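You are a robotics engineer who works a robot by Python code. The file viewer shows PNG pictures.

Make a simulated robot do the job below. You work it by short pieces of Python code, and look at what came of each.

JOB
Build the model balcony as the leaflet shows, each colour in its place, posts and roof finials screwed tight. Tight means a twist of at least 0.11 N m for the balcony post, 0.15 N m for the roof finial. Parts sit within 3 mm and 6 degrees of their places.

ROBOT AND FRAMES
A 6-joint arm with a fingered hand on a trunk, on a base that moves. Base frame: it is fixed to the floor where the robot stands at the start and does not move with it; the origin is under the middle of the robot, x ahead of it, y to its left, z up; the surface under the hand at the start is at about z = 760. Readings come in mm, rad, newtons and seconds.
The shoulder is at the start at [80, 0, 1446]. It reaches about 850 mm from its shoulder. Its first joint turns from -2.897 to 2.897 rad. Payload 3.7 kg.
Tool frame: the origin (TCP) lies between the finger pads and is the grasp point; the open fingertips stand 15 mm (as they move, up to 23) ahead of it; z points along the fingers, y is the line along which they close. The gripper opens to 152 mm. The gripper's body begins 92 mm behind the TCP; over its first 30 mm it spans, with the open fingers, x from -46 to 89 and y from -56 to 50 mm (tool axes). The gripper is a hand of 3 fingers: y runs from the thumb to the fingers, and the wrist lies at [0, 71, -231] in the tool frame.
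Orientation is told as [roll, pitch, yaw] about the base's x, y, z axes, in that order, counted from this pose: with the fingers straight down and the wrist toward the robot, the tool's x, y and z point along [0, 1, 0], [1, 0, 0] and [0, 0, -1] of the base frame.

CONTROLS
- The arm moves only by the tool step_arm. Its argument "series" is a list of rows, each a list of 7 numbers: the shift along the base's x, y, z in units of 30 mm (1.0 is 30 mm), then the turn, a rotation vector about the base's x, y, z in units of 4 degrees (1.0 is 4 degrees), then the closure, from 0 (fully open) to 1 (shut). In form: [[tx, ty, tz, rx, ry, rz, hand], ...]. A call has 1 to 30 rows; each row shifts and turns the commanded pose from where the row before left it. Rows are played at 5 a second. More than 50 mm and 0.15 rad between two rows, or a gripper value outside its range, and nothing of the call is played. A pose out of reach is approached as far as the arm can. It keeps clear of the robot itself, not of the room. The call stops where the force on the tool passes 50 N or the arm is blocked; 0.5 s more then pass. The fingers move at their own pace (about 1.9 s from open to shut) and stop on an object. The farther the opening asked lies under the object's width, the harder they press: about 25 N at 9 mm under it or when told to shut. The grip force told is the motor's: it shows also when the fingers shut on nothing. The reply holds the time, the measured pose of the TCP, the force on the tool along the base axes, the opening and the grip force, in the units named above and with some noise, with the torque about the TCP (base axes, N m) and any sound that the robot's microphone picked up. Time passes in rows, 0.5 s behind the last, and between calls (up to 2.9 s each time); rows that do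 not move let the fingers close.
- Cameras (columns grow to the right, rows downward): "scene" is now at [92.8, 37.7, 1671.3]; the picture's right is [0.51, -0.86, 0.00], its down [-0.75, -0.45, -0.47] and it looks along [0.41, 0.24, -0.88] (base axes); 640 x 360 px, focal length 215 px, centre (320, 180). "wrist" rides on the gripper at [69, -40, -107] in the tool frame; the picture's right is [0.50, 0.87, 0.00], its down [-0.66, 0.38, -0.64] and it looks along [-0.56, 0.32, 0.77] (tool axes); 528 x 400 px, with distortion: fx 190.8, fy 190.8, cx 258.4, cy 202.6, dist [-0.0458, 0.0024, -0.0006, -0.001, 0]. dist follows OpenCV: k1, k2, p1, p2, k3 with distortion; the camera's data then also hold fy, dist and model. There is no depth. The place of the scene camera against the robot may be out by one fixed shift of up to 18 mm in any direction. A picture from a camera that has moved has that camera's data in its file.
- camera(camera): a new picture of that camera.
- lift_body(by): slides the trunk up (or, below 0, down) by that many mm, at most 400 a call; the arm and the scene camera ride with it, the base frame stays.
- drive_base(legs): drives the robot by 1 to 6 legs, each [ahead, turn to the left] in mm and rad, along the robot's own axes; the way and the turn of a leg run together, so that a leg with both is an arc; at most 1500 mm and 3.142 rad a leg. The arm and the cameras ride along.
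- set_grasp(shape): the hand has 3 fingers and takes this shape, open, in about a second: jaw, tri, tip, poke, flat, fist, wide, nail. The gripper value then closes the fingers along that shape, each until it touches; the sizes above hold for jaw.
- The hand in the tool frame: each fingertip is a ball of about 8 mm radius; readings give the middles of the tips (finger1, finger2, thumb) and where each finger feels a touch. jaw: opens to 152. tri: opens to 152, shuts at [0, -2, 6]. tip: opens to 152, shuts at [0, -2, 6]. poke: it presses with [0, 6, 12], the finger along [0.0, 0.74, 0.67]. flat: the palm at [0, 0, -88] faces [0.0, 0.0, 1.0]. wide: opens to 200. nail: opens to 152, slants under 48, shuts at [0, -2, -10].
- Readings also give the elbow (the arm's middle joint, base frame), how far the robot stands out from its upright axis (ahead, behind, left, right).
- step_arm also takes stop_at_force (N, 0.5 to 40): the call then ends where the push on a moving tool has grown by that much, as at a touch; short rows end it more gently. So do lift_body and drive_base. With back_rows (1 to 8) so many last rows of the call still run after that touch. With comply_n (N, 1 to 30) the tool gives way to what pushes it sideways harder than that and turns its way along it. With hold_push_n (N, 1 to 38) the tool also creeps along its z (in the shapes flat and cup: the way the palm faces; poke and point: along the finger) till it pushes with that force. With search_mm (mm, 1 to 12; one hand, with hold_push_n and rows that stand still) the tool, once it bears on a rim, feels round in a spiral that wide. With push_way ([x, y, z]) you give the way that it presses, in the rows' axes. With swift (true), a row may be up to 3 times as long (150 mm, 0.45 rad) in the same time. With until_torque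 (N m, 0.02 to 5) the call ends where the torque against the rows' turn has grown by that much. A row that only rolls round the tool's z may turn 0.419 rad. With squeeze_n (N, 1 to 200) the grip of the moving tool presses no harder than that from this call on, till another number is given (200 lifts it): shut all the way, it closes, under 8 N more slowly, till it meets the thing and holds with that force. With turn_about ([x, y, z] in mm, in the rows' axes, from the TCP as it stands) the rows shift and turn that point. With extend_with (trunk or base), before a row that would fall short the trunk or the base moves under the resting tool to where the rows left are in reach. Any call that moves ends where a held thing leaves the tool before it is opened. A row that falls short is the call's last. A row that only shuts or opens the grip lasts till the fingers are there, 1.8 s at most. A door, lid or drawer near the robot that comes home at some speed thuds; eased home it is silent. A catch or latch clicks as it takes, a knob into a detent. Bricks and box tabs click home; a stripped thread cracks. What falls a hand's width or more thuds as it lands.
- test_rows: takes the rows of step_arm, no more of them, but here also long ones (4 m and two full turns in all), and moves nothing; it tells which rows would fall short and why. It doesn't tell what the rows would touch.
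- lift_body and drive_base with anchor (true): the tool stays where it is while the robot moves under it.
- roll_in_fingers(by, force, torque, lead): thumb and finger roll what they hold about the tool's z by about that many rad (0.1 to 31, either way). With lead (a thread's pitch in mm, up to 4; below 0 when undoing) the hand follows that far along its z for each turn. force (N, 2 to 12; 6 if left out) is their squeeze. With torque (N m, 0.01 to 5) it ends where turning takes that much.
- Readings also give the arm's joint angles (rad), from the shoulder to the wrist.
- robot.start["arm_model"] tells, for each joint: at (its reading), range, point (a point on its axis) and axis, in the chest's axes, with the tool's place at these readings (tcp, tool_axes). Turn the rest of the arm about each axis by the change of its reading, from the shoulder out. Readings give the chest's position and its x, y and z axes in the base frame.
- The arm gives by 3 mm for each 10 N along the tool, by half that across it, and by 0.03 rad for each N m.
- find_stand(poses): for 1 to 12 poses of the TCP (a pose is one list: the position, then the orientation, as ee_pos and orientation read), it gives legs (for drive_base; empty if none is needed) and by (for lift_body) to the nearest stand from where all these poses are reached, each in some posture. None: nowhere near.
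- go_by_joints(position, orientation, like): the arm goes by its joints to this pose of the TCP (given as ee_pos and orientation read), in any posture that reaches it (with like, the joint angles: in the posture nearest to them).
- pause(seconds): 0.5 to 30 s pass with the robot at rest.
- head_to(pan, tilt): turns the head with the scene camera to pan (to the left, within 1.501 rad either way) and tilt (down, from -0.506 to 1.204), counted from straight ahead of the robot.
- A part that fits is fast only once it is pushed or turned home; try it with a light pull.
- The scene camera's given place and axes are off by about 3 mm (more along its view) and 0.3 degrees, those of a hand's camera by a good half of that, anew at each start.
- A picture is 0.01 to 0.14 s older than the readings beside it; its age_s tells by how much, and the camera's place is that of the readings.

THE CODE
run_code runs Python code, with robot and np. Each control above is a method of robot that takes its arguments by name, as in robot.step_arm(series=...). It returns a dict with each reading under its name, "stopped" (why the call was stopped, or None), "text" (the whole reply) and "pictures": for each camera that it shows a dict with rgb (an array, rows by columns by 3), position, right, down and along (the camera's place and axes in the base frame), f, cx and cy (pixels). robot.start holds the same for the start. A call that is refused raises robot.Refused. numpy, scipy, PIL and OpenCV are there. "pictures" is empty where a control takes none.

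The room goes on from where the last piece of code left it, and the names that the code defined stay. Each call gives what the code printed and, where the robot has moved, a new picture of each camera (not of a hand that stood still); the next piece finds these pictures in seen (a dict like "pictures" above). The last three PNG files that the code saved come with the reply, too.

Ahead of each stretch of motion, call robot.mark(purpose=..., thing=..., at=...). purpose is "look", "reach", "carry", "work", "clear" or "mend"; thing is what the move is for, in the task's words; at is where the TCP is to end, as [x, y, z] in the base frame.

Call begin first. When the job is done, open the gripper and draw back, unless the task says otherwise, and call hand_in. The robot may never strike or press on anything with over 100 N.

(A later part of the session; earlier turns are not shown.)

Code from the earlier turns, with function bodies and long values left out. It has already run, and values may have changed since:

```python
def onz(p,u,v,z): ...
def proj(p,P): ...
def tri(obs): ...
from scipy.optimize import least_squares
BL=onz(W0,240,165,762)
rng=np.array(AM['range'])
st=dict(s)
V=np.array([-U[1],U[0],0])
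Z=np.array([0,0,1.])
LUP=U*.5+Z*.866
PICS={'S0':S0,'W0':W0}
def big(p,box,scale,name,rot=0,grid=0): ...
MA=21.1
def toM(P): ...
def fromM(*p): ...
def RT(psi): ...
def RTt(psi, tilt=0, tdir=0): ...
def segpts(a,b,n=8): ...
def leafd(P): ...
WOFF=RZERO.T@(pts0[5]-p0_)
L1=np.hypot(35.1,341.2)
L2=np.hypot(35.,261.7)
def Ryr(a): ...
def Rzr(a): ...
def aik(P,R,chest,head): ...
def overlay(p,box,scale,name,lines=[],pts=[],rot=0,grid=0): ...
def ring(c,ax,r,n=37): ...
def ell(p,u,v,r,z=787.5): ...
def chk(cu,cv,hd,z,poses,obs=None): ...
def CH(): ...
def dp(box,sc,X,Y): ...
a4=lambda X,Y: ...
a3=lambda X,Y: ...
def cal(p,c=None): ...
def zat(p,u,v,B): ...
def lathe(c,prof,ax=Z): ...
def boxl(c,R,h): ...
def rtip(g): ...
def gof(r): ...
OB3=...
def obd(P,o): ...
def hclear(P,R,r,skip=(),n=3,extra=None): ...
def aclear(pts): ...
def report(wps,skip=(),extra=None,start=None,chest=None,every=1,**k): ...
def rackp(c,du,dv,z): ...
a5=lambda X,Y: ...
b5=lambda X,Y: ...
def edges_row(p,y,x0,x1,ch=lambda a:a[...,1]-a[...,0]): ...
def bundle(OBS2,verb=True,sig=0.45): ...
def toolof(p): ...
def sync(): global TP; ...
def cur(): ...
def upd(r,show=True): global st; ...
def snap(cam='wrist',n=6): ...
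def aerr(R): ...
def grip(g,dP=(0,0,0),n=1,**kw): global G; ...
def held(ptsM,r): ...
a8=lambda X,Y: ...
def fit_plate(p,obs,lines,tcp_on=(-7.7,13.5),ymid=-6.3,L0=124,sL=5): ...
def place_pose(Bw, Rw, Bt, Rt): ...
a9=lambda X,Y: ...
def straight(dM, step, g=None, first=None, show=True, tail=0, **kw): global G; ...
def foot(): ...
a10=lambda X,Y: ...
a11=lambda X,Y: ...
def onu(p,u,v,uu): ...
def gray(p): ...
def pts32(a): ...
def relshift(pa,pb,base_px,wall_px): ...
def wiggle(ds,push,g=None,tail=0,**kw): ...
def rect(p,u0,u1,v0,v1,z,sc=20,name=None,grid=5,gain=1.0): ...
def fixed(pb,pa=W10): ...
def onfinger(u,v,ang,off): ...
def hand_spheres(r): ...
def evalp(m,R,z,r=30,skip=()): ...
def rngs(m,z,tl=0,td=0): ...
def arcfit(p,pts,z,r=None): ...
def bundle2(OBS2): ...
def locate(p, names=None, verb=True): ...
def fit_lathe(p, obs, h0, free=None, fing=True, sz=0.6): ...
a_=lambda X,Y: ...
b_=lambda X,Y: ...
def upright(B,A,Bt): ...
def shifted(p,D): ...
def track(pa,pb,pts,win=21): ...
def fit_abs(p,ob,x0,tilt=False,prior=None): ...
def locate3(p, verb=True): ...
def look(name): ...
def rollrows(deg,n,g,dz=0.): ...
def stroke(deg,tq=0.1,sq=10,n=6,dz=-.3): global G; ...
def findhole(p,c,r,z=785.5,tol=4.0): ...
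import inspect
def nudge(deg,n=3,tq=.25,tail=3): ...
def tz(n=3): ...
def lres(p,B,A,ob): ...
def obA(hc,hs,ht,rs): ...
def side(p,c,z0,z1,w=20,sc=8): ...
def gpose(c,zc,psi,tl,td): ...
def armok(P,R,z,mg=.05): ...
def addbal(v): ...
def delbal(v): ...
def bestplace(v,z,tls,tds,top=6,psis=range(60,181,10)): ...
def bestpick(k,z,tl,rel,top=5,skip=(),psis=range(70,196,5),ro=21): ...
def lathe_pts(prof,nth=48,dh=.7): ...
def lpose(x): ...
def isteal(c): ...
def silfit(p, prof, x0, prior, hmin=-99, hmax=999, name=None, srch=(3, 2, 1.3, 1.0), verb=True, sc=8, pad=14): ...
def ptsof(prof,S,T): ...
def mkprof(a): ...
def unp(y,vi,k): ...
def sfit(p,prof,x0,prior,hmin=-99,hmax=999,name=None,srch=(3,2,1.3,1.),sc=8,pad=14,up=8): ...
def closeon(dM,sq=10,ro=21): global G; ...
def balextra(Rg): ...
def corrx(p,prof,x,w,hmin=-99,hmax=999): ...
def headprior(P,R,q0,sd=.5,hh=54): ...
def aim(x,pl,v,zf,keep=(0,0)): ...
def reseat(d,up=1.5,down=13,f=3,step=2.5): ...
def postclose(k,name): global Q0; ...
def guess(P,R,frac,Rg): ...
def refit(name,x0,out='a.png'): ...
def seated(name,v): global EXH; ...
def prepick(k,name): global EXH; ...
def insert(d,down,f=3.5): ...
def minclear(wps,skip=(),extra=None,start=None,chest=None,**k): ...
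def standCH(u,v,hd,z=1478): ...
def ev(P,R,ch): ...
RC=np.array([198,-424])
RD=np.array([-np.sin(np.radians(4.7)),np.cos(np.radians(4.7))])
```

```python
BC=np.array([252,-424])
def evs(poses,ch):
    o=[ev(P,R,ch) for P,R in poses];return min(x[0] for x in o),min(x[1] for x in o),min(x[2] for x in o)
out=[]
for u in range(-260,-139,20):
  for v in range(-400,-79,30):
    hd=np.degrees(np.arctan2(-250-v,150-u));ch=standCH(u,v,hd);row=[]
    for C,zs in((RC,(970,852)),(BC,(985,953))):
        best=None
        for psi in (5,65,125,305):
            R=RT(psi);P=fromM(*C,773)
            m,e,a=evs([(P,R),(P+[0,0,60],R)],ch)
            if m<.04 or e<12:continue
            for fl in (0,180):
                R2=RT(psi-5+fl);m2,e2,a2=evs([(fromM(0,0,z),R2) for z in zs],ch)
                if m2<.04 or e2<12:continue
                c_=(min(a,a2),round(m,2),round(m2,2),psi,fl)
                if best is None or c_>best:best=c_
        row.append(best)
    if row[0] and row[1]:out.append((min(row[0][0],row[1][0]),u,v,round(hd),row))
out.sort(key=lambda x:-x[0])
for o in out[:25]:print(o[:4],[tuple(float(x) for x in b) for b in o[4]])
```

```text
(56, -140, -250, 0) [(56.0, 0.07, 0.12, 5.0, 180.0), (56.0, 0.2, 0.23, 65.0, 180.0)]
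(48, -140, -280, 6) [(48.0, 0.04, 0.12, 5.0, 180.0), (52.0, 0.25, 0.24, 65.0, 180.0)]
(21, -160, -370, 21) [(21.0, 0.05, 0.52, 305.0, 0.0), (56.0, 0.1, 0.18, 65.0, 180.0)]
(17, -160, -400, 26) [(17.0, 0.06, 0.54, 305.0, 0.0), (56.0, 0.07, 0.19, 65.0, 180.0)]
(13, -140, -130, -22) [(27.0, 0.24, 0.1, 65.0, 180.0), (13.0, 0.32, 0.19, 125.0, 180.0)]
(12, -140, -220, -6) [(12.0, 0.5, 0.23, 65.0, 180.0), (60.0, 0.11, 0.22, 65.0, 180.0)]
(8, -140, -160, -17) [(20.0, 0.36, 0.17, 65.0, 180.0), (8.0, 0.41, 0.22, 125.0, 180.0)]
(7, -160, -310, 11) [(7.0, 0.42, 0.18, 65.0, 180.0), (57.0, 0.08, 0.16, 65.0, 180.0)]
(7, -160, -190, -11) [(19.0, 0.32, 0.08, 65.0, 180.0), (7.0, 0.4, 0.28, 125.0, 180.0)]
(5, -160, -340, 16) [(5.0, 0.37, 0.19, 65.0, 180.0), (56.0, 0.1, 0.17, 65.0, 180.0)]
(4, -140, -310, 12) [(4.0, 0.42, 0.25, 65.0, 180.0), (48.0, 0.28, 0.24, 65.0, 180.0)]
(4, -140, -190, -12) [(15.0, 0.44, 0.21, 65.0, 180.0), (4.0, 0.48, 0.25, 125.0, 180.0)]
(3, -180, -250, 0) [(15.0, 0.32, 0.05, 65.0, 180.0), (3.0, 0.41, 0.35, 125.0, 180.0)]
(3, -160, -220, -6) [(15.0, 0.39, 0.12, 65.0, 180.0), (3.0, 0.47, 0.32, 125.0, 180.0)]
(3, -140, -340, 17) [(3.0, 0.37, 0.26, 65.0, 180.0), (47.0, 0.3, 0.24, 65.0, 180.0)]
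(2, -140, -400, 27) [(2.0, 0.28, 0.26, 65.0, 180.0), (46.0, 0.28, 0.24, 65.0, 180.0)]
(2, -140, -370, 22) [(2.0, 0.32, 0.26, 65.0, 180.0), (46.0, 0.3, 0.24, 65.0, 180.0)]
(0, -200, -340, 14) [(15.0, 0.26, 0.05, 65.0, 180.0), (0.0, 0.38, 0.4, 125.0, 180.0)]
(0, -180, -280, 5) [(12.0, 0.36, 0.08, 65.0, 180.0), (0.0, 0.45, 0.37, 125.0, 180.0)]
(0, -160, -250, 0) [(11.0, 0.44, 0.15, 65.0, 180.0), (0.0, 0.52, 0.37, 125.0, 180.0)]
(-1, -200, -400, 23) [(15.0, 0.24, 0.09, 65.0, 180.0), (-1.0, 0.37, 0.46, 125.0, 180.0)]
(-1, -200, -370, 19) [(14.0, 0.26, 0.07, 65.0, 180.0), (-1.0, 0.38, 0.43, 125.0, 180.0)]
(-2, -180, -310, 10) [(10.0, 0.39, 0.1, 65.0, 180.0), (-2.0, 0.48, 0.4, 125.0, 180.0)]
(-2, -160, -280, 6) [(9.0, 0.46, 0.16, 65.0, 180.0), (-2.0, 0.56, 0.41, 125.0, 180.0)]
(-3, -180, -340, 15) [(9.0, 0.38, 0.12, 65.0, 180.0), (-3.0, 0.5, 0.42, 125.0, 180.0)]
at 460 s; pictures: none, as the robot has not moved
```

```python
def vis(p,m):
    X=fromM(m);d=X-p['position']
    if d@p['along']<20:return None
    uv=proj(p,X)[0];H,W=p['rgb'].shape[:2]
    if not(0<uv[0]<W and 0<uv[1]<H):return None
    return uv.round(),round(np.linalg.norm(d)),toM(p['position']).round()
for k,p_ in PICS.items():
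    a=vis(p_,(279,-68,830));b=vis(p_,(198,-424,772))
    c_=toM(p_['position'])
    if (a and c_[2]>1080) or (b and c_[2]>1080):print(k,a,b)
PICS['S5']=snap('scene');big(PICS['S5'],(360,170,600,360),5,'a.png',0,20)
big(PICS['S0'],(0,0,640,360),2,'b.png',0,40)
```

```text
S0 (array([370., 141.]), 1103, array([-423.,   57., 1671.])) (array([441., 172.]), 1194, array([-423.,   57., 1671.]))
S1 (array([370., 141.]), 1103, array([-424.,   57., 1671.])) (array([440., 172.]), 1194, array([-424.,   57., 1671.]))
S2 (array([370., 141.]), 1103, array([-424.,   57., 1671.])) (array([440., 172.]), 1194, array([-424.,   57., 1671.]))
W3 (array([152., 184.]), 463, array([ -92.,   26., 1090.])) None
S3 (array([370., 141.]), 1103, array([-423.,   57., 1671.])) (array([441., 172.]), 1194, array([-423.,   57., 1671.]))
S4 (array([443., 220.]), 1014, array([-261.,  101., 1671.])) (array([513., 307.]), 1138, array([-261.,  101., 1671.]))
at 460 s; pictures: a.png, b.png
```

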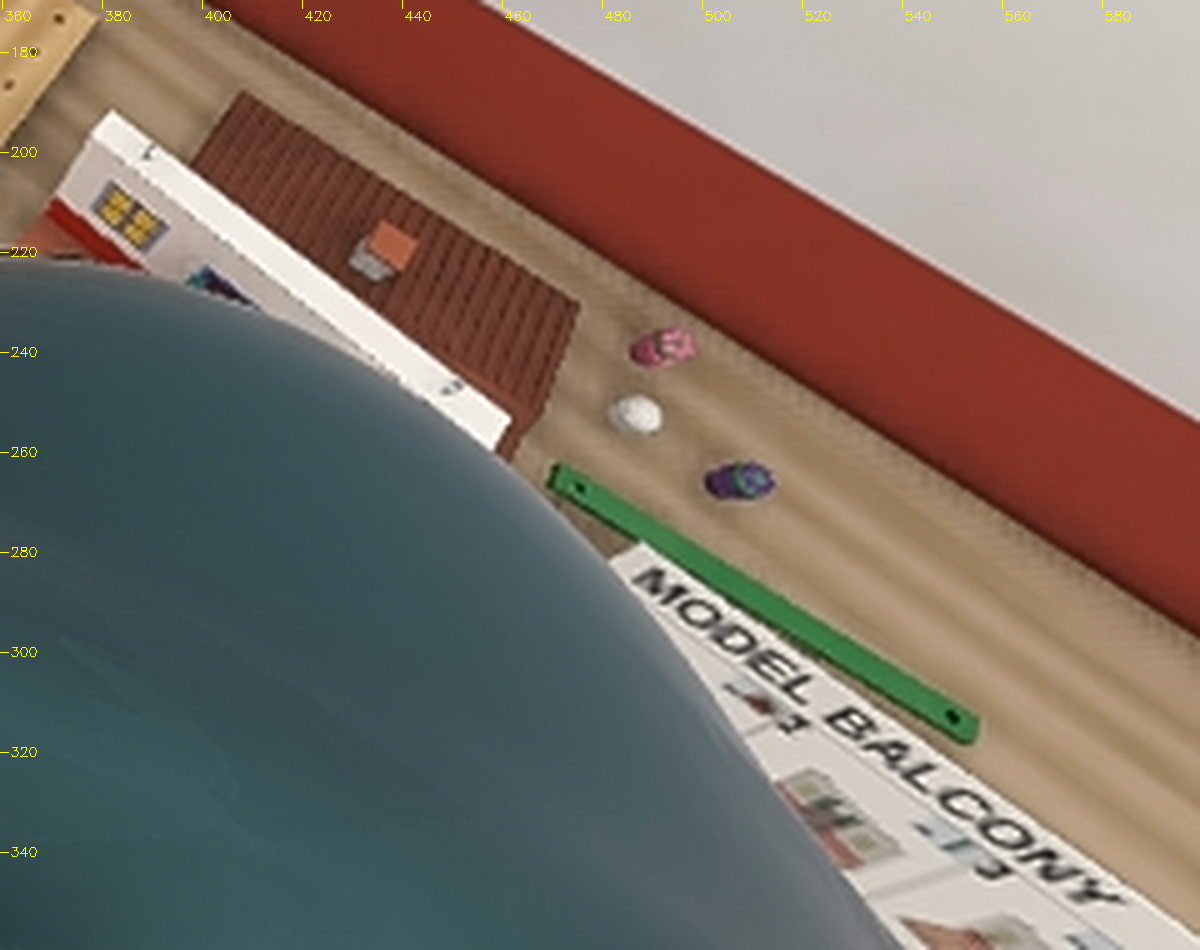

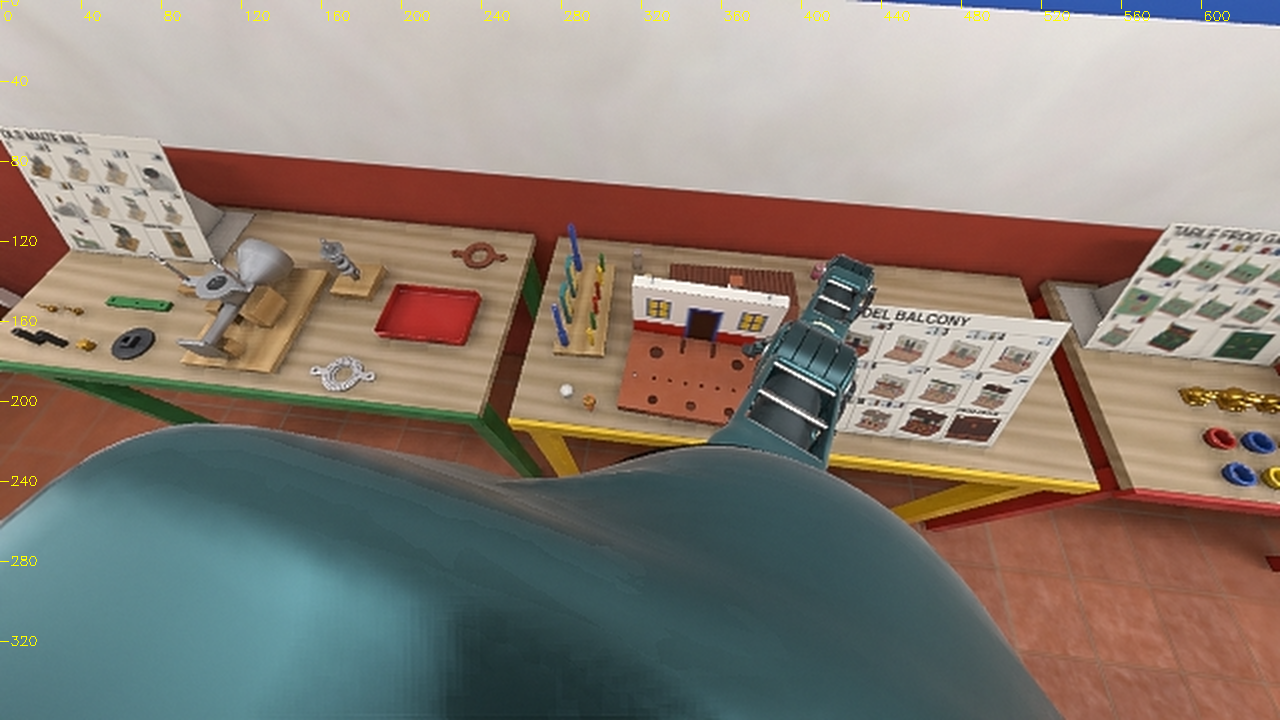

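```python
big(PICS['pa'],(130,90,270,310),5,'a.png',0,10)
big(PICS['b6h'],(0,0,270,160),4,'b.png',0,20)
big(PICS['b4i'],(0,0,120,260),4,'c.png',0,20)
```

```text
at 460 s; pictures: a.png, b.png, c.png
```

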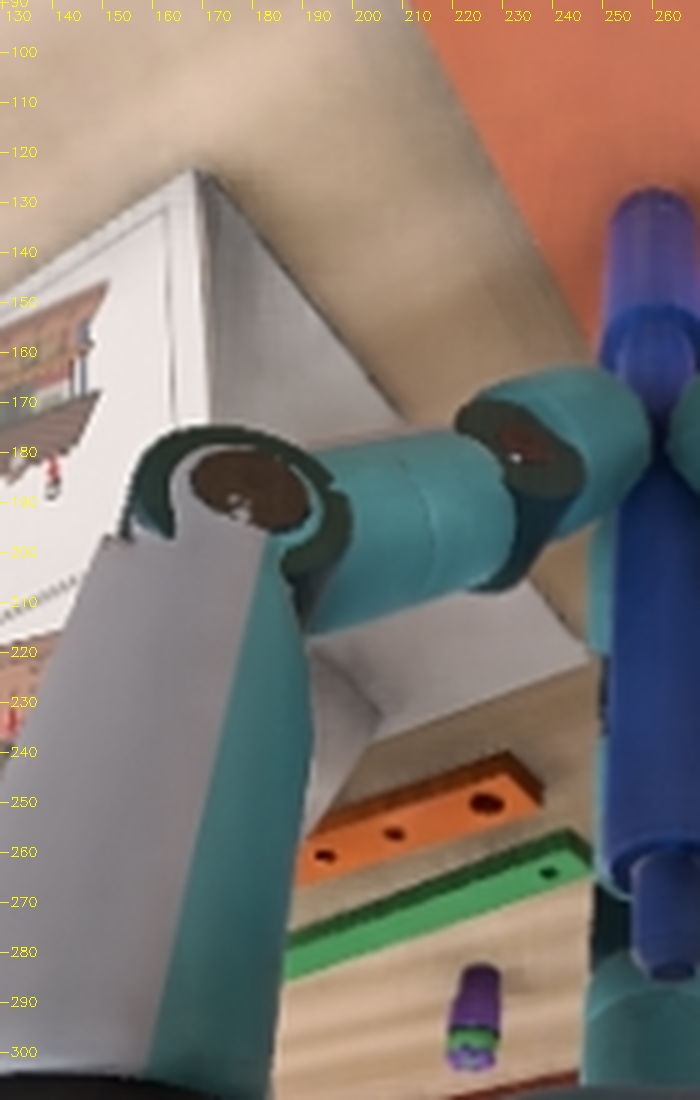

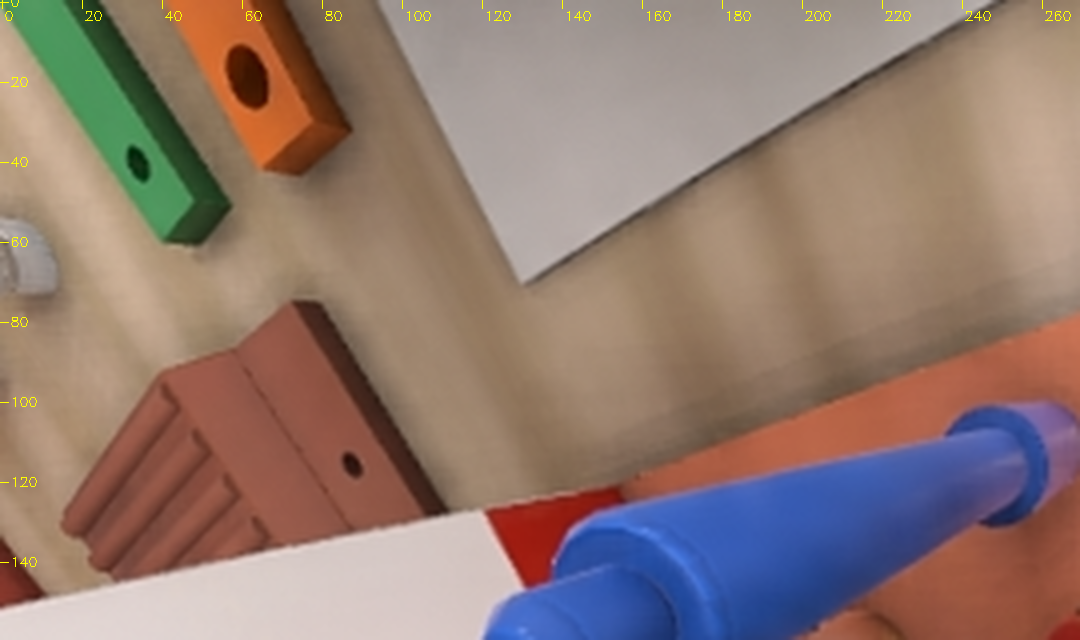

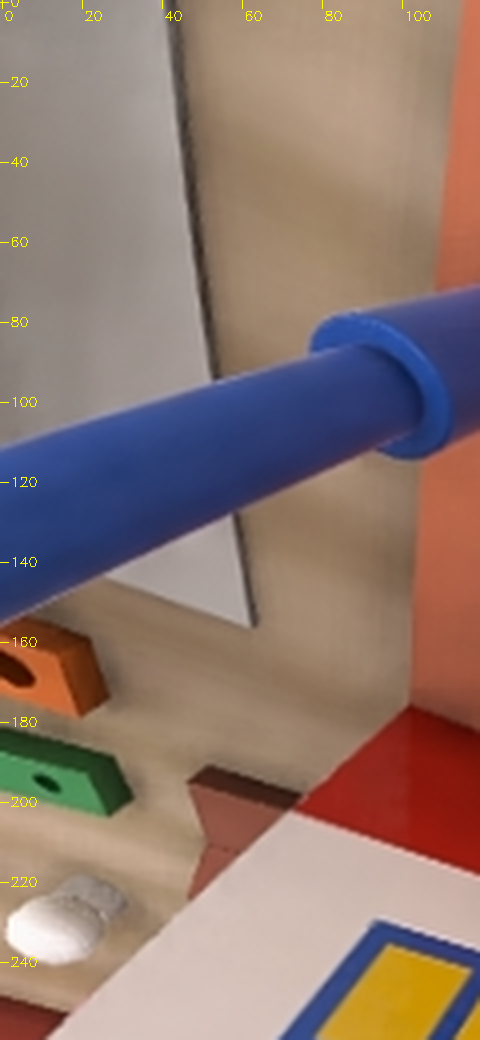

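```python
qa=locate3(cal(PICS['pa']));qb=locate3(cal(PICS['b6h']));qc=locate3(cal(PICS['b4i']))
def T3(name,*obs):
    X,e=tri(obs);print(name,toM(X),e);return toM(X)
T3('rail hole',(qa,226.7,250.2),(qb,61.3,18.5))
T3('rail top far corner',(qa,238,250),(qb,65,41.5),(qc,19.5,178))
T3('rail top near corner',(qb,79,29.5),(qc,12,160.5),(qa,232.5,244.5))
T3('rail bottom near',(qb,87,32),(qc,21.5,159.5),(qa,231.5,240))
T3('beam hole',(qa,239.3,264.3),(qb,33.8,40),(qc,11.3,194.5))
T3('beam top far',(qb,40,59.5),(qc,27.5,203))
T3('beam top near',(qb,48.5,49),(qc,22.5,191.5))
T3('beam bottom near',(qb,57,51),(qc,28,188),(qa,243.5,255.5))
T3('plate corner',(qb,130.5,70.3),(qc,62.5,156),(qa,247,221.5))
T3('roof flange top corner',(qb,73.5,74.7),(qc,47,194.5))
print('wedge foot',toM(onz(qa,206,232,762)),toM(onz(qa,193,219,762)))
for z in (800,830,860):print(z,toM(onz(qa,191,257.5,z)))
print('roof hole',toM(onz(qb,87.5,115.3,767)),'fold',toM(onz(qb,58.5,86.8,767)),'ridge',[toM(onz(qb,40,92.5,z)) for z in (780,790,800)],'eave',[toM(onz(qb,15,132,z)) for z in (765,775)])
```

```text
n 7 corr [-0.06, -1.97, 0.22, -0.01, -0.02, 0.0] rms px 0.02
n 4 corr [-0.33, 0.61, 0.61, -0.03, 0.02, -0.01] rms px 0.03
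n 4 corr [1.12, -0.37, 1.29, -0.01, 0.05, -0.04] rms px 0.06
rail hole [ 192.8 -292.6  764.1] [0.4, 0.4]
rail top far corner [ 196.8 -269.6  769.3] [1.5, 1.2, 0.5]
rail top near corner [ 163.2 -264.9  777.8] [1.4, 2.8, 3.0]
rail bottom near [ 173.6 -272.1  758.7] [0.2, 0.0, 0.2]
beam hole [ 242.  -290.2  768.4] [0.2, 0.7, 0.9]
beam top far [ 253.2 -273.5  765.6] [0.6, 0.6]
beam top near [ 233.  -277.8  763.7] [0.9, 0.9]
beam bottom near [ 229.5 -274.7  757.7] [0.5, 1.2, 0.7]
plate corner [ 140.  -220.8  759.1] [0.6, 0.3, 0.8]
roof flange top corner [ 214.2 -241.1  767. ] [0.0, 0.0]
wedge foot [ 131.  -301.4  762. ] [  93.5 -302.9  762. ]
800 [ 144.5 -333.4  800. ]
830 [ 111.1 -298.4  830. ]
860 [  77.8 -263.3  860. ]
roof hole [ 227.7 -196.6  767. ] fold [ 247.9 -238.9  767. ] ridge [array([ 266. , -238.4,  780. ]), array([ 251.5, -233.5,  790. ]), array([ 237. , -228.7,  800. ])] eave [array([ 391.5, -222. ,  765. ]), array([ 372.4, -218.2,  775. ])]
at 460 s; pictures: none, as the robot has not moved
```

```python
for i,z0 in enumerate(range(760,960,20)):
    ub=141-.25*(z0-762);OB3['wedge%d'%i]=('b',(ub-25,-428,z0+10),(25,125,10),4.5)
OB3['plate']=('b',(63,-430,760),(92,205,2),4.5)
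RA=4.7;RC=np.array([201,-425.]);BC=np.array([253,-424.])
OB3['rail']=('b',(*RC,765),(12,152,6),RA);OB3['beam']=('b',(*BC,764),(10.5,152,5),RA)
OB3['fin2']=('c',(324,-295),14,758,792);OB3['pink']=('c',(389,-283),14,758,810);OB3['purple']=('c',(328,-374),14,758,810)
OB3['roof']=('b',(296,-62,773),(90,172,15),5)
RN=np.array([np.cos(np.radians(RA)),np.sin(np.radians(RA))])
def barpose(C,psi,tl,off=0,zc=767,ang=RA,yo=6.5):
    # psi relative to the bar's normal; tl>0: fingers point to +normal
    R=RTt(ang+psi,abs(tl),ang+(0 if tl>=0 else 180));n=np.array([np.cos(np.radians(ang)),np.sin(np.radians(ang))]);d=np.array([-n[1],n[0]])
    s=1 if psi%120==0 else -1
    return fromM(*(C+off*d+s*yo*n),zc)-R@[0,0,6],R
for nm,C in (('rail',RC),('beam',BC)):
  for psi in (0,60,120,180,240,300):
    print(nm,psi,[(tl,*hclear(*barpose(C,psi,tl),34,('table','plate',nm),1)[0]) for tl in(-14,-7,0,7)])
```

```text
rail 0 [(-14, 1, 'beam', 'f0_2'), (-7, 4, 'beam', 'f1_2'), (0, 3, 'wedge2', 'f2_1'), (7, -3, 'wedge1', 'f2_1')]
rail 60 [(-14, -8, 'beam', 'f1_2'), (-7, -4, 'beam', 'f1_2'), (0, -16, 'wedge6', 'cam'), (7, -29, 'wedge6', 'cam')]
rail 120 [(-14, 1, 'beam', 'f2_2'), (-7, 4, 'beam', 'f2_2'), (0, 3, 'wedge2', 'f0_1'), (7, -8, 'leaf', 'neck')]
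rail 180 [(-14, -8, 'beam', 'f2_2'), (-7, -5, 'leaf', 'neck'), (0, -28, 'leaf', 'neck'), (7, -37, 'leaf', 'neck')]
rail 240 [(-14, 1, 'beam', 'f0_2'), (-7, 4, 'beam', 'f0_2'), (0, 3, 'wedge2', 'f1_1'), (7, -7, 'leaf', 'neck')]
rail 300 [(-14, -8, 'beam', 'f0_2'), (-7, -4, 'beam', 'f0_2'), (0, 1, 'beam', 'f0_2'), (7, 4, 'beam', 'f0_2')]
beam 0 [(-14, 5, 'purple', 'f0_0'), (-7, 2, 'rail', 'f2_2'), (0, -2, 'rail', 'f2_2'), (7, -6, 'rail', 'f2_2')]
beam 60 [(-14, 8, 'rail', 'f0_2'), (-7, 6, 'rail', 'f0_2'), (0, 4, 'rail', 'f0_2'), (7, 2, 'rail', 'f0_2')]
beam 120 [(-14, 5, 'purple', 'f1_0'), (-7, 2, 'rail', 'f0_2'), (0, -2, 'rail', 'f0_2'), (7, -6, 'rail', 'f0_2')]
beam 180 [(-14, 8, 'rail', 'f1_2'), (-7, 6, 'rail', 'f1_2'), (0, 4, 'rail', 'f1_2'), (7, -2, 'leaf', 'neck')]
beam 240 [(-14, 5, 'purple', 'f2_0'), (-7, 2, 'rail', 'f1_2'), (0, -2, 'rail', 'f1_2'), (7, -6, 'rail', 'f1_2')]
beam 300 [(-14, 8, 'rail', 'f1_2'), (-7, 6, 'rail', 'f2_2'), (0, 4, 'rail', 'f2_2'), (7, 2, 'rail', 'f2_2')]
at 460 s; pictures: none, as the robot has not moved
```

```python
def aleaf(pts):
    sh,el,w,h=pts;return min(leafd(segpts(sh,el,12)).min()-58,leafd(segpts(el,w,24)).min()-43)
def ev2(P,R,ch):
    c,h=ch;q,m,pts=aik(P,R,c,h)
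    if q is None or m<.04 or (Rzr(h).T@(pts[1]-c))[0]<12:return None
    return aleaf(pts)
US=(-220,-200,-180,-160,-140);VS=range(-80,-521,-40)
def table(P,R,zs=(1478,1450,1420,1390)):
    for u in US:
        s=''
        for v in VS:
            hd=np.degrees(np.arctan2(-330-v,200-u));a=[(ev2(P,R,standCH(u,v,hd,z)),z) for z in zs];a=[x for x in a if x[0] is not None]
            s+='   .   ' if not a else '%3d/%2d '%(max(a)[0],(1478-max(a)[1]))
        print(u,s)
print('    ',''.join('%6d '%v for v in VS))
for psi,tl,off in((0,0,0),(0,-4,0),(0,-4,36),(0,-7,36),(300,0,0),(300,0,36),(120,-14,0),(120,-14,36)):
    print('psi',psi,'tilt',tl,'off',off);table(*barpose(RC,psi,tl,off))
```

```text
-80   -120   -160   -200   -240   -280   -320   -360   -400   -440   -480   -520 
psi 0 tilt 0 off 0
-220    .      .      .      .    18/88   7/88  31/58  24/58  21/58  21/58  23/58  30/58 
-200    .      .      .    18/88  37/58  25/58  17/58  45/28  41/28  41/28  45/28  15/58 
-180    .      .    21/88  37/58  23/58  46/28  36/28  31/28  28/28  27/28  29/28  34/28 
-160    .    29/88  42/58  25/58  44/28  33/28  58/ 0  51/ 0  47/ 0  47/ 0  49/ 0  24/28 
-140  42/88  52/58  30/58  46/28  34/28  53/ 0  45/ 0  40/ 0  38/ 0  37/ 0  38/ 0  42/ 0 
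psi 0 tilt -4 off 0
-220    .      .      .      .      .    30/88  19/88    .      .      .      .      .   
-200    .      .      .      .    24/88    .    39/58  32/58  28/58  28/58  31/58  39/58 
-180    .      .      .    23/88  46/58  32/58  23/58    .    52/28  52/28    .    22/58 
-160    .      .    27/88  46/58  30/58  56/28  45/28  39/28  36/28  36/28  38/28  44/28 
-140    .    36/88  51/58  32/58  54/28  42/28  34/28  63/ 0  59/ 0  58/ 0  62/ 0  32/28 
psi 0 tilt -4 off 36
-220    .      .      .      .    26/88    .      .      .      .      .      .    23/88 
-200    .      .      .    22/88    .    36/58  29/58  25/58  25/58  27/58  33/58    .   
-180    .      .    22/88  44/58  29/58  21/58  52/28  47/28  47/28  50/28    .    26/58 
-160    .    26/88  44/58  28/58  53/28  43/28  37/28  33/28  33/28  35/28  40/28  49/28 
-140  35/88  50/58  31/58  52/28  40/28  67/ 0  59/ 0  55/ 0  54/ 0  57/ 0  64/ 0  35/28 
psi 0 tilt -7 off 36
-220    .      .      .      .      .    38/88    .      .      .      .      .      .   
-200    .      .      .      .      .      .      .    47/58  46/58    .      .      .   
-180    .      .    43/88    .    50/58  37/58  30/58    .      .      .    35/58  47/58 
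-160    .    47/88    .    45/58  32/58    .    55/28  51/28  50/28  54/28    .      .   
-140    .    28/88  47/58  31/58  57/28  46/28  40/28  37/28  37/28  39/28  44/28  54/28 
psi 300 tilt 0 off 0
-220    .      .      .     9/88  -6/88   5/58  -2/58  13/28   7/28   3/28   2/28   2/28 
-200    .      .      .    -1/88   8/58  23/28  12/28   5/28  22/ 0  18/ 0  16/ 0  16/ 0 
-180    .      .     5/88  14/58   1/58  13/28   5/28  19/ 0  14/ 0  11/ 0   9/ 0   9/ 0 
-160    .    17/88  23/58   6/58  17/28  30/ 0  20/ 0  13/ 0   9/ 0   6/ 0   4/ 0   4/ 0 
-140    .     8/88  14/58  23/28  12/28  23/ 0  15/ 0  10/ 0   6/ 0   3/ 0   2/ 0   1/ 0 
psi 300 tilt 0 off 36
-220    .      .     7/88  -7/88   3/58  20/28  10/28   5/28   1/28   0/28   0/28   1/28 
-200    .      .    -2/88   7/58  20/28  10/28   3/28  19/ 0  15/ 0  13/ 0  13/ 0  15/ 0 
-180    .     4/88  12/58  24/28  11/28  25/ 0  17/ 0  12/ 0   9/ 0   7/ 0   7/ 0   8/ 0 
-160  16/88  22/58   5/58  15/28  27/ 0  18/ 0  12/ 0   8/ 0   5/ 0   3/ 0   3/ 0   4/ 0 
-140   8/88  14/58  22/28  32/ 0  21/ 0  14/ 0   9/ 0   5/ 0   2/ 0   1/ 0   0/ 0   1/ 0 
psi 120 tilt -14 off 0
-220  -1/88   9/58  -1/58  12/28   5/28  23/ 0  19/ 0  17/ 0  18/ 0  21/ 0   2/28   8/28 
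-200  14/58   1/58  13/28   4/28  19/ 0  14/ 0  11/ 0  10/ 0  10/ 0  12/ 0  16/ 0   1/28 
-180   5/58  16/28  29/ 0  18/ 0  12/ 0   8/ 0   6/ 0   5/ 0   5/ 0   6/ 0   9/ 0  15/ 0 
-160  22/28  10/28  21/ 0  13/ 0   8/ 0   5/ 0   3/ 0   2/ 0   2/ 0   3/ 0   5/ 0   9/ 0 
-140  16/28  25/ 0  16/ 0  10/ 0   6/ 0   3/ 0   0/ 0   0/ 0   0/ 0   0/ 0   2/ 0   6/ 0 
psi 120 tilt -14 off 36
-220   8/58  -2/58  11/28   4/28  22/ 0  17/ 0  16/ 0  16/ 0  19/ 0   1/28   6/28  15/28 
-200   0/58  12/28   4/28  18/ 0  13/ 0  10/ 0   9/ 0   9/ 0  11/ 0  14/ 0  21/ 0   6/28 
-180  16/28  28/ 0  18/ 0  12/ 0   8/ 0   5/ 0   4/ 0   4/ 0   5/ 0   8/ 0  13/ 0  21/ 0 
-160  10/28  20/ 0  13/ 0   8/ 0   4/ 0   2/ 0   1/ 0   1/ 0   2/ 0   4/ 0   8/ 0  14/ 0 
-140  25/ 0  16/ 0  10/ 0   5/ 0   2/ 0   0/ 0   0/ 0   0/ 0   0/ 0   2/ 0   5/ 0  10/ 0
at 460 s; pictures: none, as the robot has not moved
```

```python
def okz(P,R,ch,mg=.04,acl=15):
    c,h=ch;q,m,pts=aik(P,R,c,h)
    return q is not None and m>=mg and (Rzr(h).T@(pts[1]-c))[0]>12 and aclear(pts)[0]>acl
def prange(m,ch,tl=0,td=0,acl=15):
    ok=[ps for ps in range(-60,300,10) if okz(fromM(m),RTt(ps,tl,td),ch,acl=acl)]
    if not ok:return '-'
    seg=np.split(ok,np.where(np.diff(ok)>10)[0]+1);return ','.join('%d..%d'%(s_[0],s_[-1]) for s_ in seg)
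for u,v,hd in((-150,-150,-10),(-160,-110,-10),(-150,-200,-5)):
    print('== stand',u,v,hd)
    for nm,m,zs in (('rail top',(0,0,970),(1478,)),('rail low',(0,0,852),(1478,)),('beam place',(0,0,985),(1478,)),('beam pick',(253,-424,773),(1478,1440,1400,1360)),('roof pick',(279,-68,820),(1478,1440)),('roof place',(70,0,1050),(1478,)),
        ('fin2',(324,-295,782),(1440,1400,1360)),('fin1',(-61,281,782),(1440,1400,1360,1320)),('studR',(129,-125,992),(1478,)),('studL',(129,125,992),(1478,)),('pink',(389,-283,785),(1400,1360,1320)),('purple',(328,-374,785),(1400,1360)),('orange',(-83,223,785),(1440,1400)),('potL',(-53,85,800),(1478,)),('potM',(-53,0,800),(1478,)),('potR',(-53,-85,800),(1478,))):
        print('  ',nm,' | '.join('%d: %s'%(z,prange(m,standCH(u,v,hd,z))) for z in zs))
```

```text
== stand -150 -150 -10
   rail top 1478: -60..-40,170..240,260..270
   rail low 1478: -60..0,130..240,260..290
   beam place 1478: -60..-40,180..240,260..270
   beam pick 1478: 100..120 | 1440: 60..90 | 1400: 30..50 | 1360: -60..-50,-30..0,290..290
   roof pick 1478: -60..-20,50..190,210..290 | 1440: -60..-20,50..180,210..290
   roof place 1478: 180..180,280..280
   fin2 1440: 70..130,200..250 | 1400: 40..90,250..280 | 1360: -60..-50
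   fin1 1440: -60..-30,200..260,280..290 | 1400: -60..0,180..260,280..290 | 1360: -60..30,140..260,280..290 | 1320: -60..-60,-20..30,150..260,280..290
   studR 1478: 120..140,260..260
   studL 1478: -60..-40,150..220,250..290
   pink 1400: 100..150,180..240 | 1360: 250..260 | 1320: -
   purple 1400: 60..100,220..240 | 1360: 40..50,260..270
   orange 1440: -60..30,170..260,280..290 | 1400: -60..260,280..290
   potL 1478: -60..260,280..290
   potM 1478: -60..60,110..290
   potR 1478: 10..250
== stand -160 -110 -10
   rail top 1478: 160..230
   rail low 1478: -30..-10,130..230
   beam place 1478: 170..230
   beam pick 1478: - | 1440: 90..100 | 1400: 50..70 | 1360: 30..30
   roof pick 1478: -60..-30,50..180,200..290 | 1440: -60..-20,40..180,200..290
   roof place 1478: -
   fin2 1440: 90..150,170..230 | 1400: 60..110,230..260 | 1360: 40..60,270..290
   fin1 1440: -60..0,170..260,280..290 | 1400: -60..40,130..260,280..290 | 1360: -60..40,140..260,280..290 | 1320: -60..-60,0..10,160..250,280..290
   studR 1478: 110..120,240..250
   studL 1478: -60..-50,150..220,240..290
   pink 1400: 110..150,170..220 | 1360: 100..120,230..240 | 1320: 260..260
   purple 1400: 80..120,190..220 | 1360: 60..70,230..240
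   orange 1440: -60..260,280..290 | 1400: -60..40,140..260,280..290
   potL 1478: -60..60,110..250,270..290
   potM 1478: -30..50,100..270
   potR 1478: 40..190,220..250
== stand -150 -200 -5
   rail top 1478: -60..-30,170..240,260..290
   rail low 1478: -60..10,140..240,260..290
   beam place 1478: -60..-40,180..240,260..290
   beam pick 1478: 80..110 | 1440: 40..80,250..250 | 1400: 0..40,280..290 | 1360: -
   roof pick 1478: -60..-30,80..190,210..290 | 1440: -60..190,210..290
   roof place 1478: 180..220,250..290
   fin2 1440: 70..130,220..260 | 1400: -60..-60,40..80,260..290 | 1360: -
   fin1 1440: 250..260,280..290 | 1400: -60..-30,210..260,280..290 | 1360: -60..-10,180..260,280..290 | 1320: -60..20,160..260,280..290
   studR 1478: 130..160,260..270
   studL 1478: -60..-30,150..220,250..290
   pink 1400: 100..130,200..250 | 1360: 260..270 | 1320: -
   purple 1400: 50..90,240..270 | 1360: -60..-60,40..40,280..290
   orange 1440: -60..-10,190..260,280..290 | 1400: -60..20,160..260,280..290
   potL 1478: -60..260,280..290
   potM 1478: -60..60,110..290
   potR 1478: -20..60,100..250,270..280
at 460 s; pictures: none, as the robot has not moved
```

```python
c,h=CH();print(st['robot x, y, heading'],st['stands out'])
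C0=np.r_[st['robot x, y, heading'][:2],0]
print(toM(C0))
for nm,q,bx in (('a.png',qb,(330,0,528,260)),('b.png',locate3(cal(PICS['p2s'])),(300,0,528,330))):
    L=[ring(C0+[0,0,z],Z,268,73) for z in (200,)]+[np.array([C0+[0,0,200],C0+[0,0,200]+Rzr(h)@[268,0,0]])]
    L+=[np.array([fromM(-113-.051*v,v,759) for v in range(-400,400,20)])]
    overlay(q,bx,4,nm,L,[],0,20)
```

```text
[173.9, 48.3, 0.59] [368.0, 268.0, 304.0, 304.0]
[-343.9   38.1    0. ]
n 5 corr [-1.48, 0.64, 0.63, -0.03, -0.0, 0.03] rms px 0.04
code25:6: RuntimeWarning: invalid value encountered in cast
  cv2.polylines(a,[np.round(px(np.array(L))*16).astype(np.int32)],False,(0,255,0),1,cv2.LINE_AA,4)
at 460 s; pictures: a.png, b.png
```

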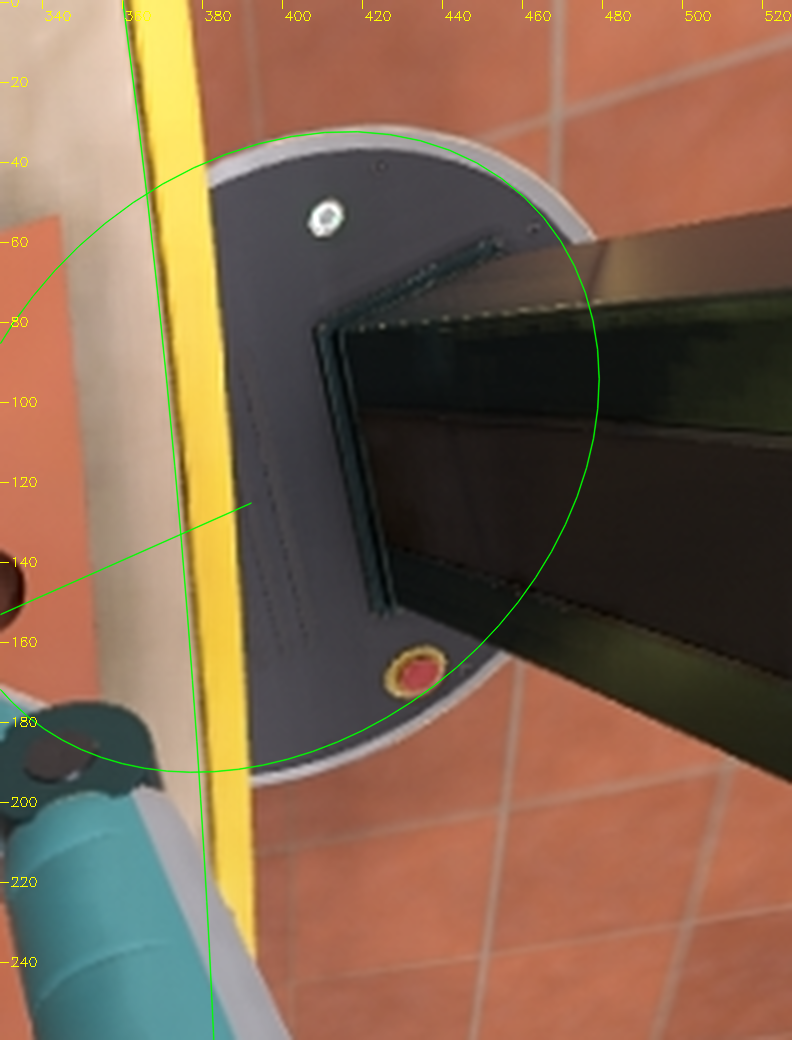

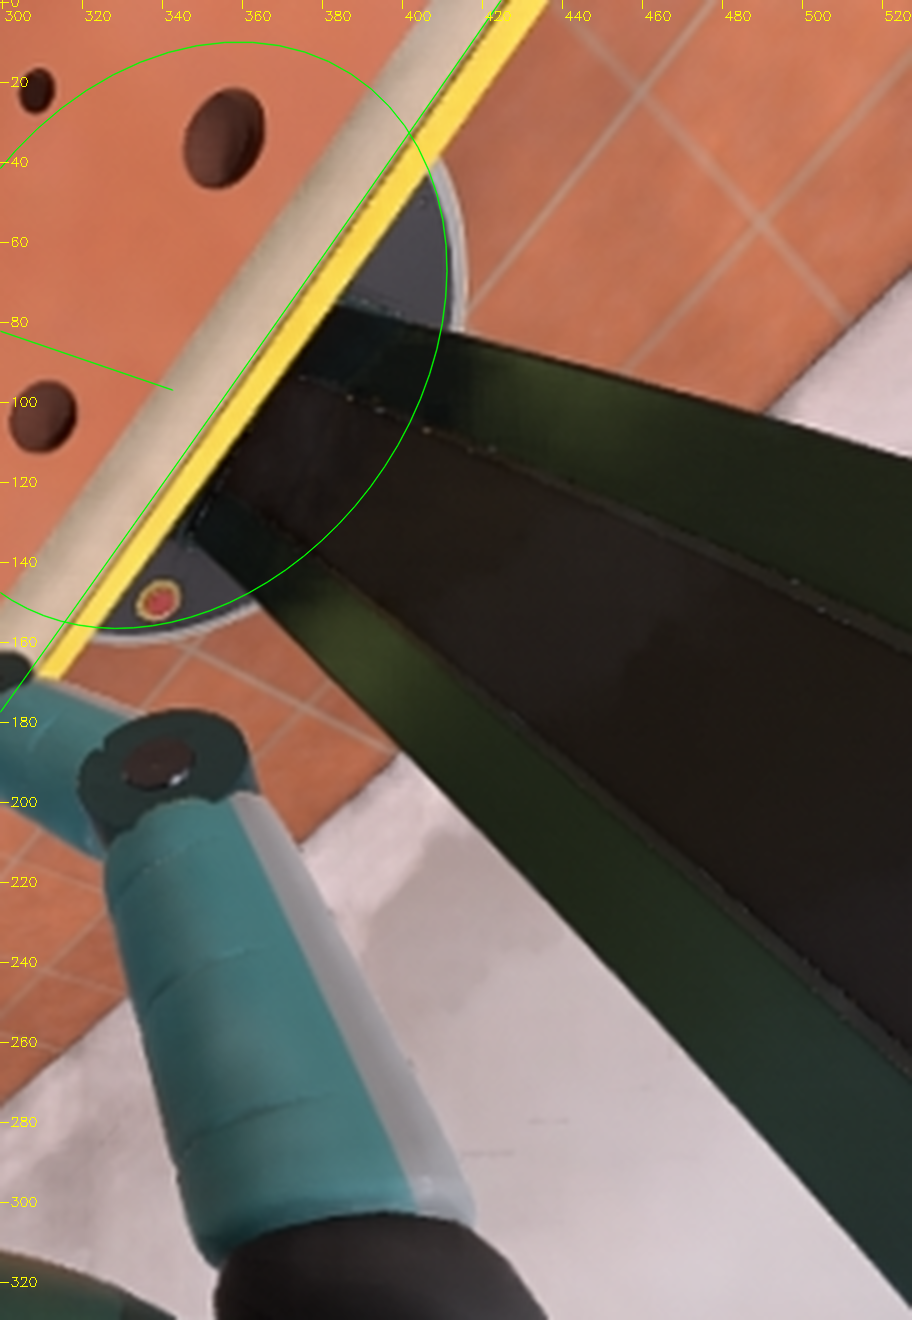

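```python
for z in (230,260):
    print([np.round(Rzr(h).T@(onz(qb,*x,z)-C0)) for x in ((415,82),(428,151),(455,63),(421,31.5),(392,196))])
print([toM(onz(qb,*x,757)) for x in ((377,5),(385,90),(393,235))])
def sim(legs,p0):
    u,v,t=p0;T=[(u,v,t)]
    for a,w in legs:
        for i in range(30):
            t+=w/60;u+=a/30*np.cos(t);v+=a/30*np.sin(t);t+=w/60;T.append((u,v,t))
    return np.array(T)
def basenow(): 
    x,y,hh=st['robot x, y, heading'];m=toM(np.array([x,y,0.]));return m[0],m[1],hh-np.radians(MA)
COL=np.array([(-70,112),(-70,-112),(-225,112),(-225,-112)])
def drivecheck(legs):
    T=sim(legs,basenow());cl=[]
    for u,v,t in T:
        Q=np.array([u,v])+COL@np.array([[np.cos(t),np.sin(t)],[-np.sin(t),np.cos(t)]]);cl.append(min(-128-.051*Q[:,1]-Q[:,0]))
    print('end',np.round(T[-1,:2]),round(np.degrees(T[-1,2]),1),'column-table min %.0f end %.0f'%(min(cl),cl[-1]),'leg %.0f'%(np.hypot(T[:,0]+135,T[:,1]-290).min()-268));return T
def plan2(goal):
    p0=basenow()
    def f(x): 
        e=sim([(0,x[0]),(x[1],x[2])],p0)[-1];return [e[0]-goal[0],e[1]-goal[1],(e[2]-np.radians(goal[2]))*200]
    x=least_squares(f,[-1.8,330,1.5],x_scale=[1,200,1]).x;return [[0,float(x[0])],[float(x[1]),float(x[2])]]
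for g_ in ((-155,-190,-5),(-160,-200,-15)):
    legs=plan2(g_);print(legs);T=drivecheck(legs)
```

```text
[array([ -81., -109.,  230.]), array([-79., 132., 230.]), array([-194., -108.,  230.]), array([-124., -232.,  230.]), array([ 70., 263., 230.])]
[array([ -68., -114.,  260.]), array([-66., 117., 260.]), array([-176., -113.,  260.]), array([-109., -233.,  260.]), array([ 77., 243., 260.])]
[array([-116.5, -190.8,  757. ]), array([-120.3, -121.5,  757. ]), array([-130.9,   61.1,  757. ])]
[[0, -1.8970571155184288], [329.46254149704436, 1.5838663348847264]]
end [-155. -190.] -5.0 column-table min 69 end 91 leg 59
[[0, -1.790545659946023], [323.16193842017753, 1.3028219541128905]]
end [-160. -200.] -15.0 column-table min 74 end 74 leg 59
at 460 s; pictures: none, as the robot has not moved
```

```python
def ev3(P,R,ch):
    c,h=ch;q,m,pts=aik(P,R,c,h)
    if q is None:return '   OUT   '
    return '%.2f/e%d/l%d'%(m,(Rzr(h).T@(pts[1]-c))[0],aleaf(pts))
for u,v,hd in ((-150,-200,-5),(-150,-225,0),(-145,-250,0)):
    print('stand',u,v,hd)
    Pg,Rg=barpose(RC,0,-3)
    print(' rail pick',[(z,ev3(Pg,Rg,standCH(u,v,hd,z))) for z in (1460,1450,1440,1430,1420,1410)])
    print(' rail place',[ev3(fromM(-6,0,z),RTt(180,3,0),standCH(u,v,hd)) for z in (990,975,855)],'beam',[ev3(fromM(-6,0,z),RT(180),standCH(u,v,hd)) for z in (990,975)])
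    print(' roof place',[(ps,ev3(fromM(70,0,1050),RT(ps),standCH(u,v,hd))) for ps in (180,210,240)])
ch=standCH(-150,-225,0,1435)
for z in (800,850,900,950,1000,1050,1100):
    print(z,[(tl,du,ev3(fromM(208+du,-425,z),RTt(5,tl,5),ch)) for tl,du in((0,0),(0,40),(10,40),(10,80),(20,100),(30,120))])
```

```text
stand -150 -200 -5
 rail pick [(1460, '   OUT   '), (1450, '   OUT   '), (1440, '   OUT   '), (1430, '0.11/e263/l53'), (1420, '0.21/e252/l40'), (1410, '0.15/e244/l28')]
 rail place ['0.07/e87/l147', '0.11/e88/l147', '0.44/e88/l147'] beam ['0.08/e85/l149', '0.12/e85/l149']
 roof place [(180, '0.08/e79/l148'), (210, '0.09/e68/l160'), (240, '-0.06/e58/l170')]
stand -150 -225 0
 rail pick [(1460, '   OUT   '), (1450, '   OUT   '), (1440, '0.09/e256/l57'), (1430, '0.23/e244/l43'), (1420, '0.16/e235/l31'), (1410, '0.10/e229/l21')]
 rail place ['0.06/e82/l147', '0.11/e82/l147', '0.44/e82/l147'] beam ['0.07/e80/l148', '0.12/e80/l148']
 roof place [(180, '0.07/e84/l144'), (210, '0.13/e74/l152'), (240, '-0.11/e65/l161')]
stand -145 -250 0
 rail pick [(1460, '-0.05/e265/l71'), (1450, '0.15/e245/l54'), (1440, '0.21/e234/l41'), (1430, '0.15/e226/l30'), (1420, '0.10/e220/l20'), (1410, '0.05/e214/l11')]
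 rail place ['0.05/e79/l144', '0.09/e80/l144', '0.42/e80/l144'] beam ['0.06/e79/l144', '0.10/e80/l144']
 roof place [(180, '0.05/e89/l136'), (210, '0.20/e82/l142'), (240, '-0.11/e76/l147')]
800 [(0, 0, '0.10/e214/l33'), (0, 40, '0.20/e262/l73'), (10, 40, '0.21/e210/l34'), (10, 80, '0.30/e255/l70'), (20, 100, '0.39/e230/l49'), (30, 120, '0.52/e211/l33')]
850 [(0, 0, '-0.11/e200/l43'), (0, 40, '-0.05/e238/l62'), (10, 40, '-0.00/e199/l46'), (10, 80, '0.06/e236/l61'), (20, 100, '0.16/e216/l55'), (30, 120, '0.30/e199/l44')]
900 [(0, 0, '-0.28/e197/l55'), (0, 40, '-0.24/e232/l59'), (10, 40, '-0.18/e198/l55'), (10, 80, '-0.13/e232/l59'), (20, 100, '-0.03/e214/l56'), (30, 120, '0.11/e197/l56')]
950 [(0, 0, '-0.44/e203/l55'), (0, 40, '-0.40/e235/l60'), (10, 40, '-0.35/e205/l55'), (10, 80, '-0.30/e236/l61'), (20, 100, '-0.20/e220/l57'), (30, 120, '-0.07/e203/l56')]
1000 [(0, 0, '-0.57/e215/l56'), (0, 40, '-0.54/e244/l65'), (10, 40, '-0.50/e218/l57'), (10, 80, '-0.46/e246/l67'), (20, 100, '-0.37/e232/l61'), (30, 120, '-0.24/e215/l57')]
1050 [(0, 0, '-0.68/e233/l62'), (0, 40, '-0.66/e259/l76'), (10, 40, '-0.64/e236/l64'), (10, 80, '-0.60/e262/l79'), (20, 100, '-0.52/e249/l71'), (30, 120, '-0.40/e233/l64')]
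1100 [(0, 0, '-0.75/e254/l76'), (0, 40, '-0.75/e278/l94'), (10, 40, '-0.76/e258/l79'), (10, 80, '-0.72/e281/l98'), (20, 100, '-0.66/e269/l88'), (30, 120, '-0.56/e254/l78')]
at 460 s; pictures: none, as the robot has not moved
```

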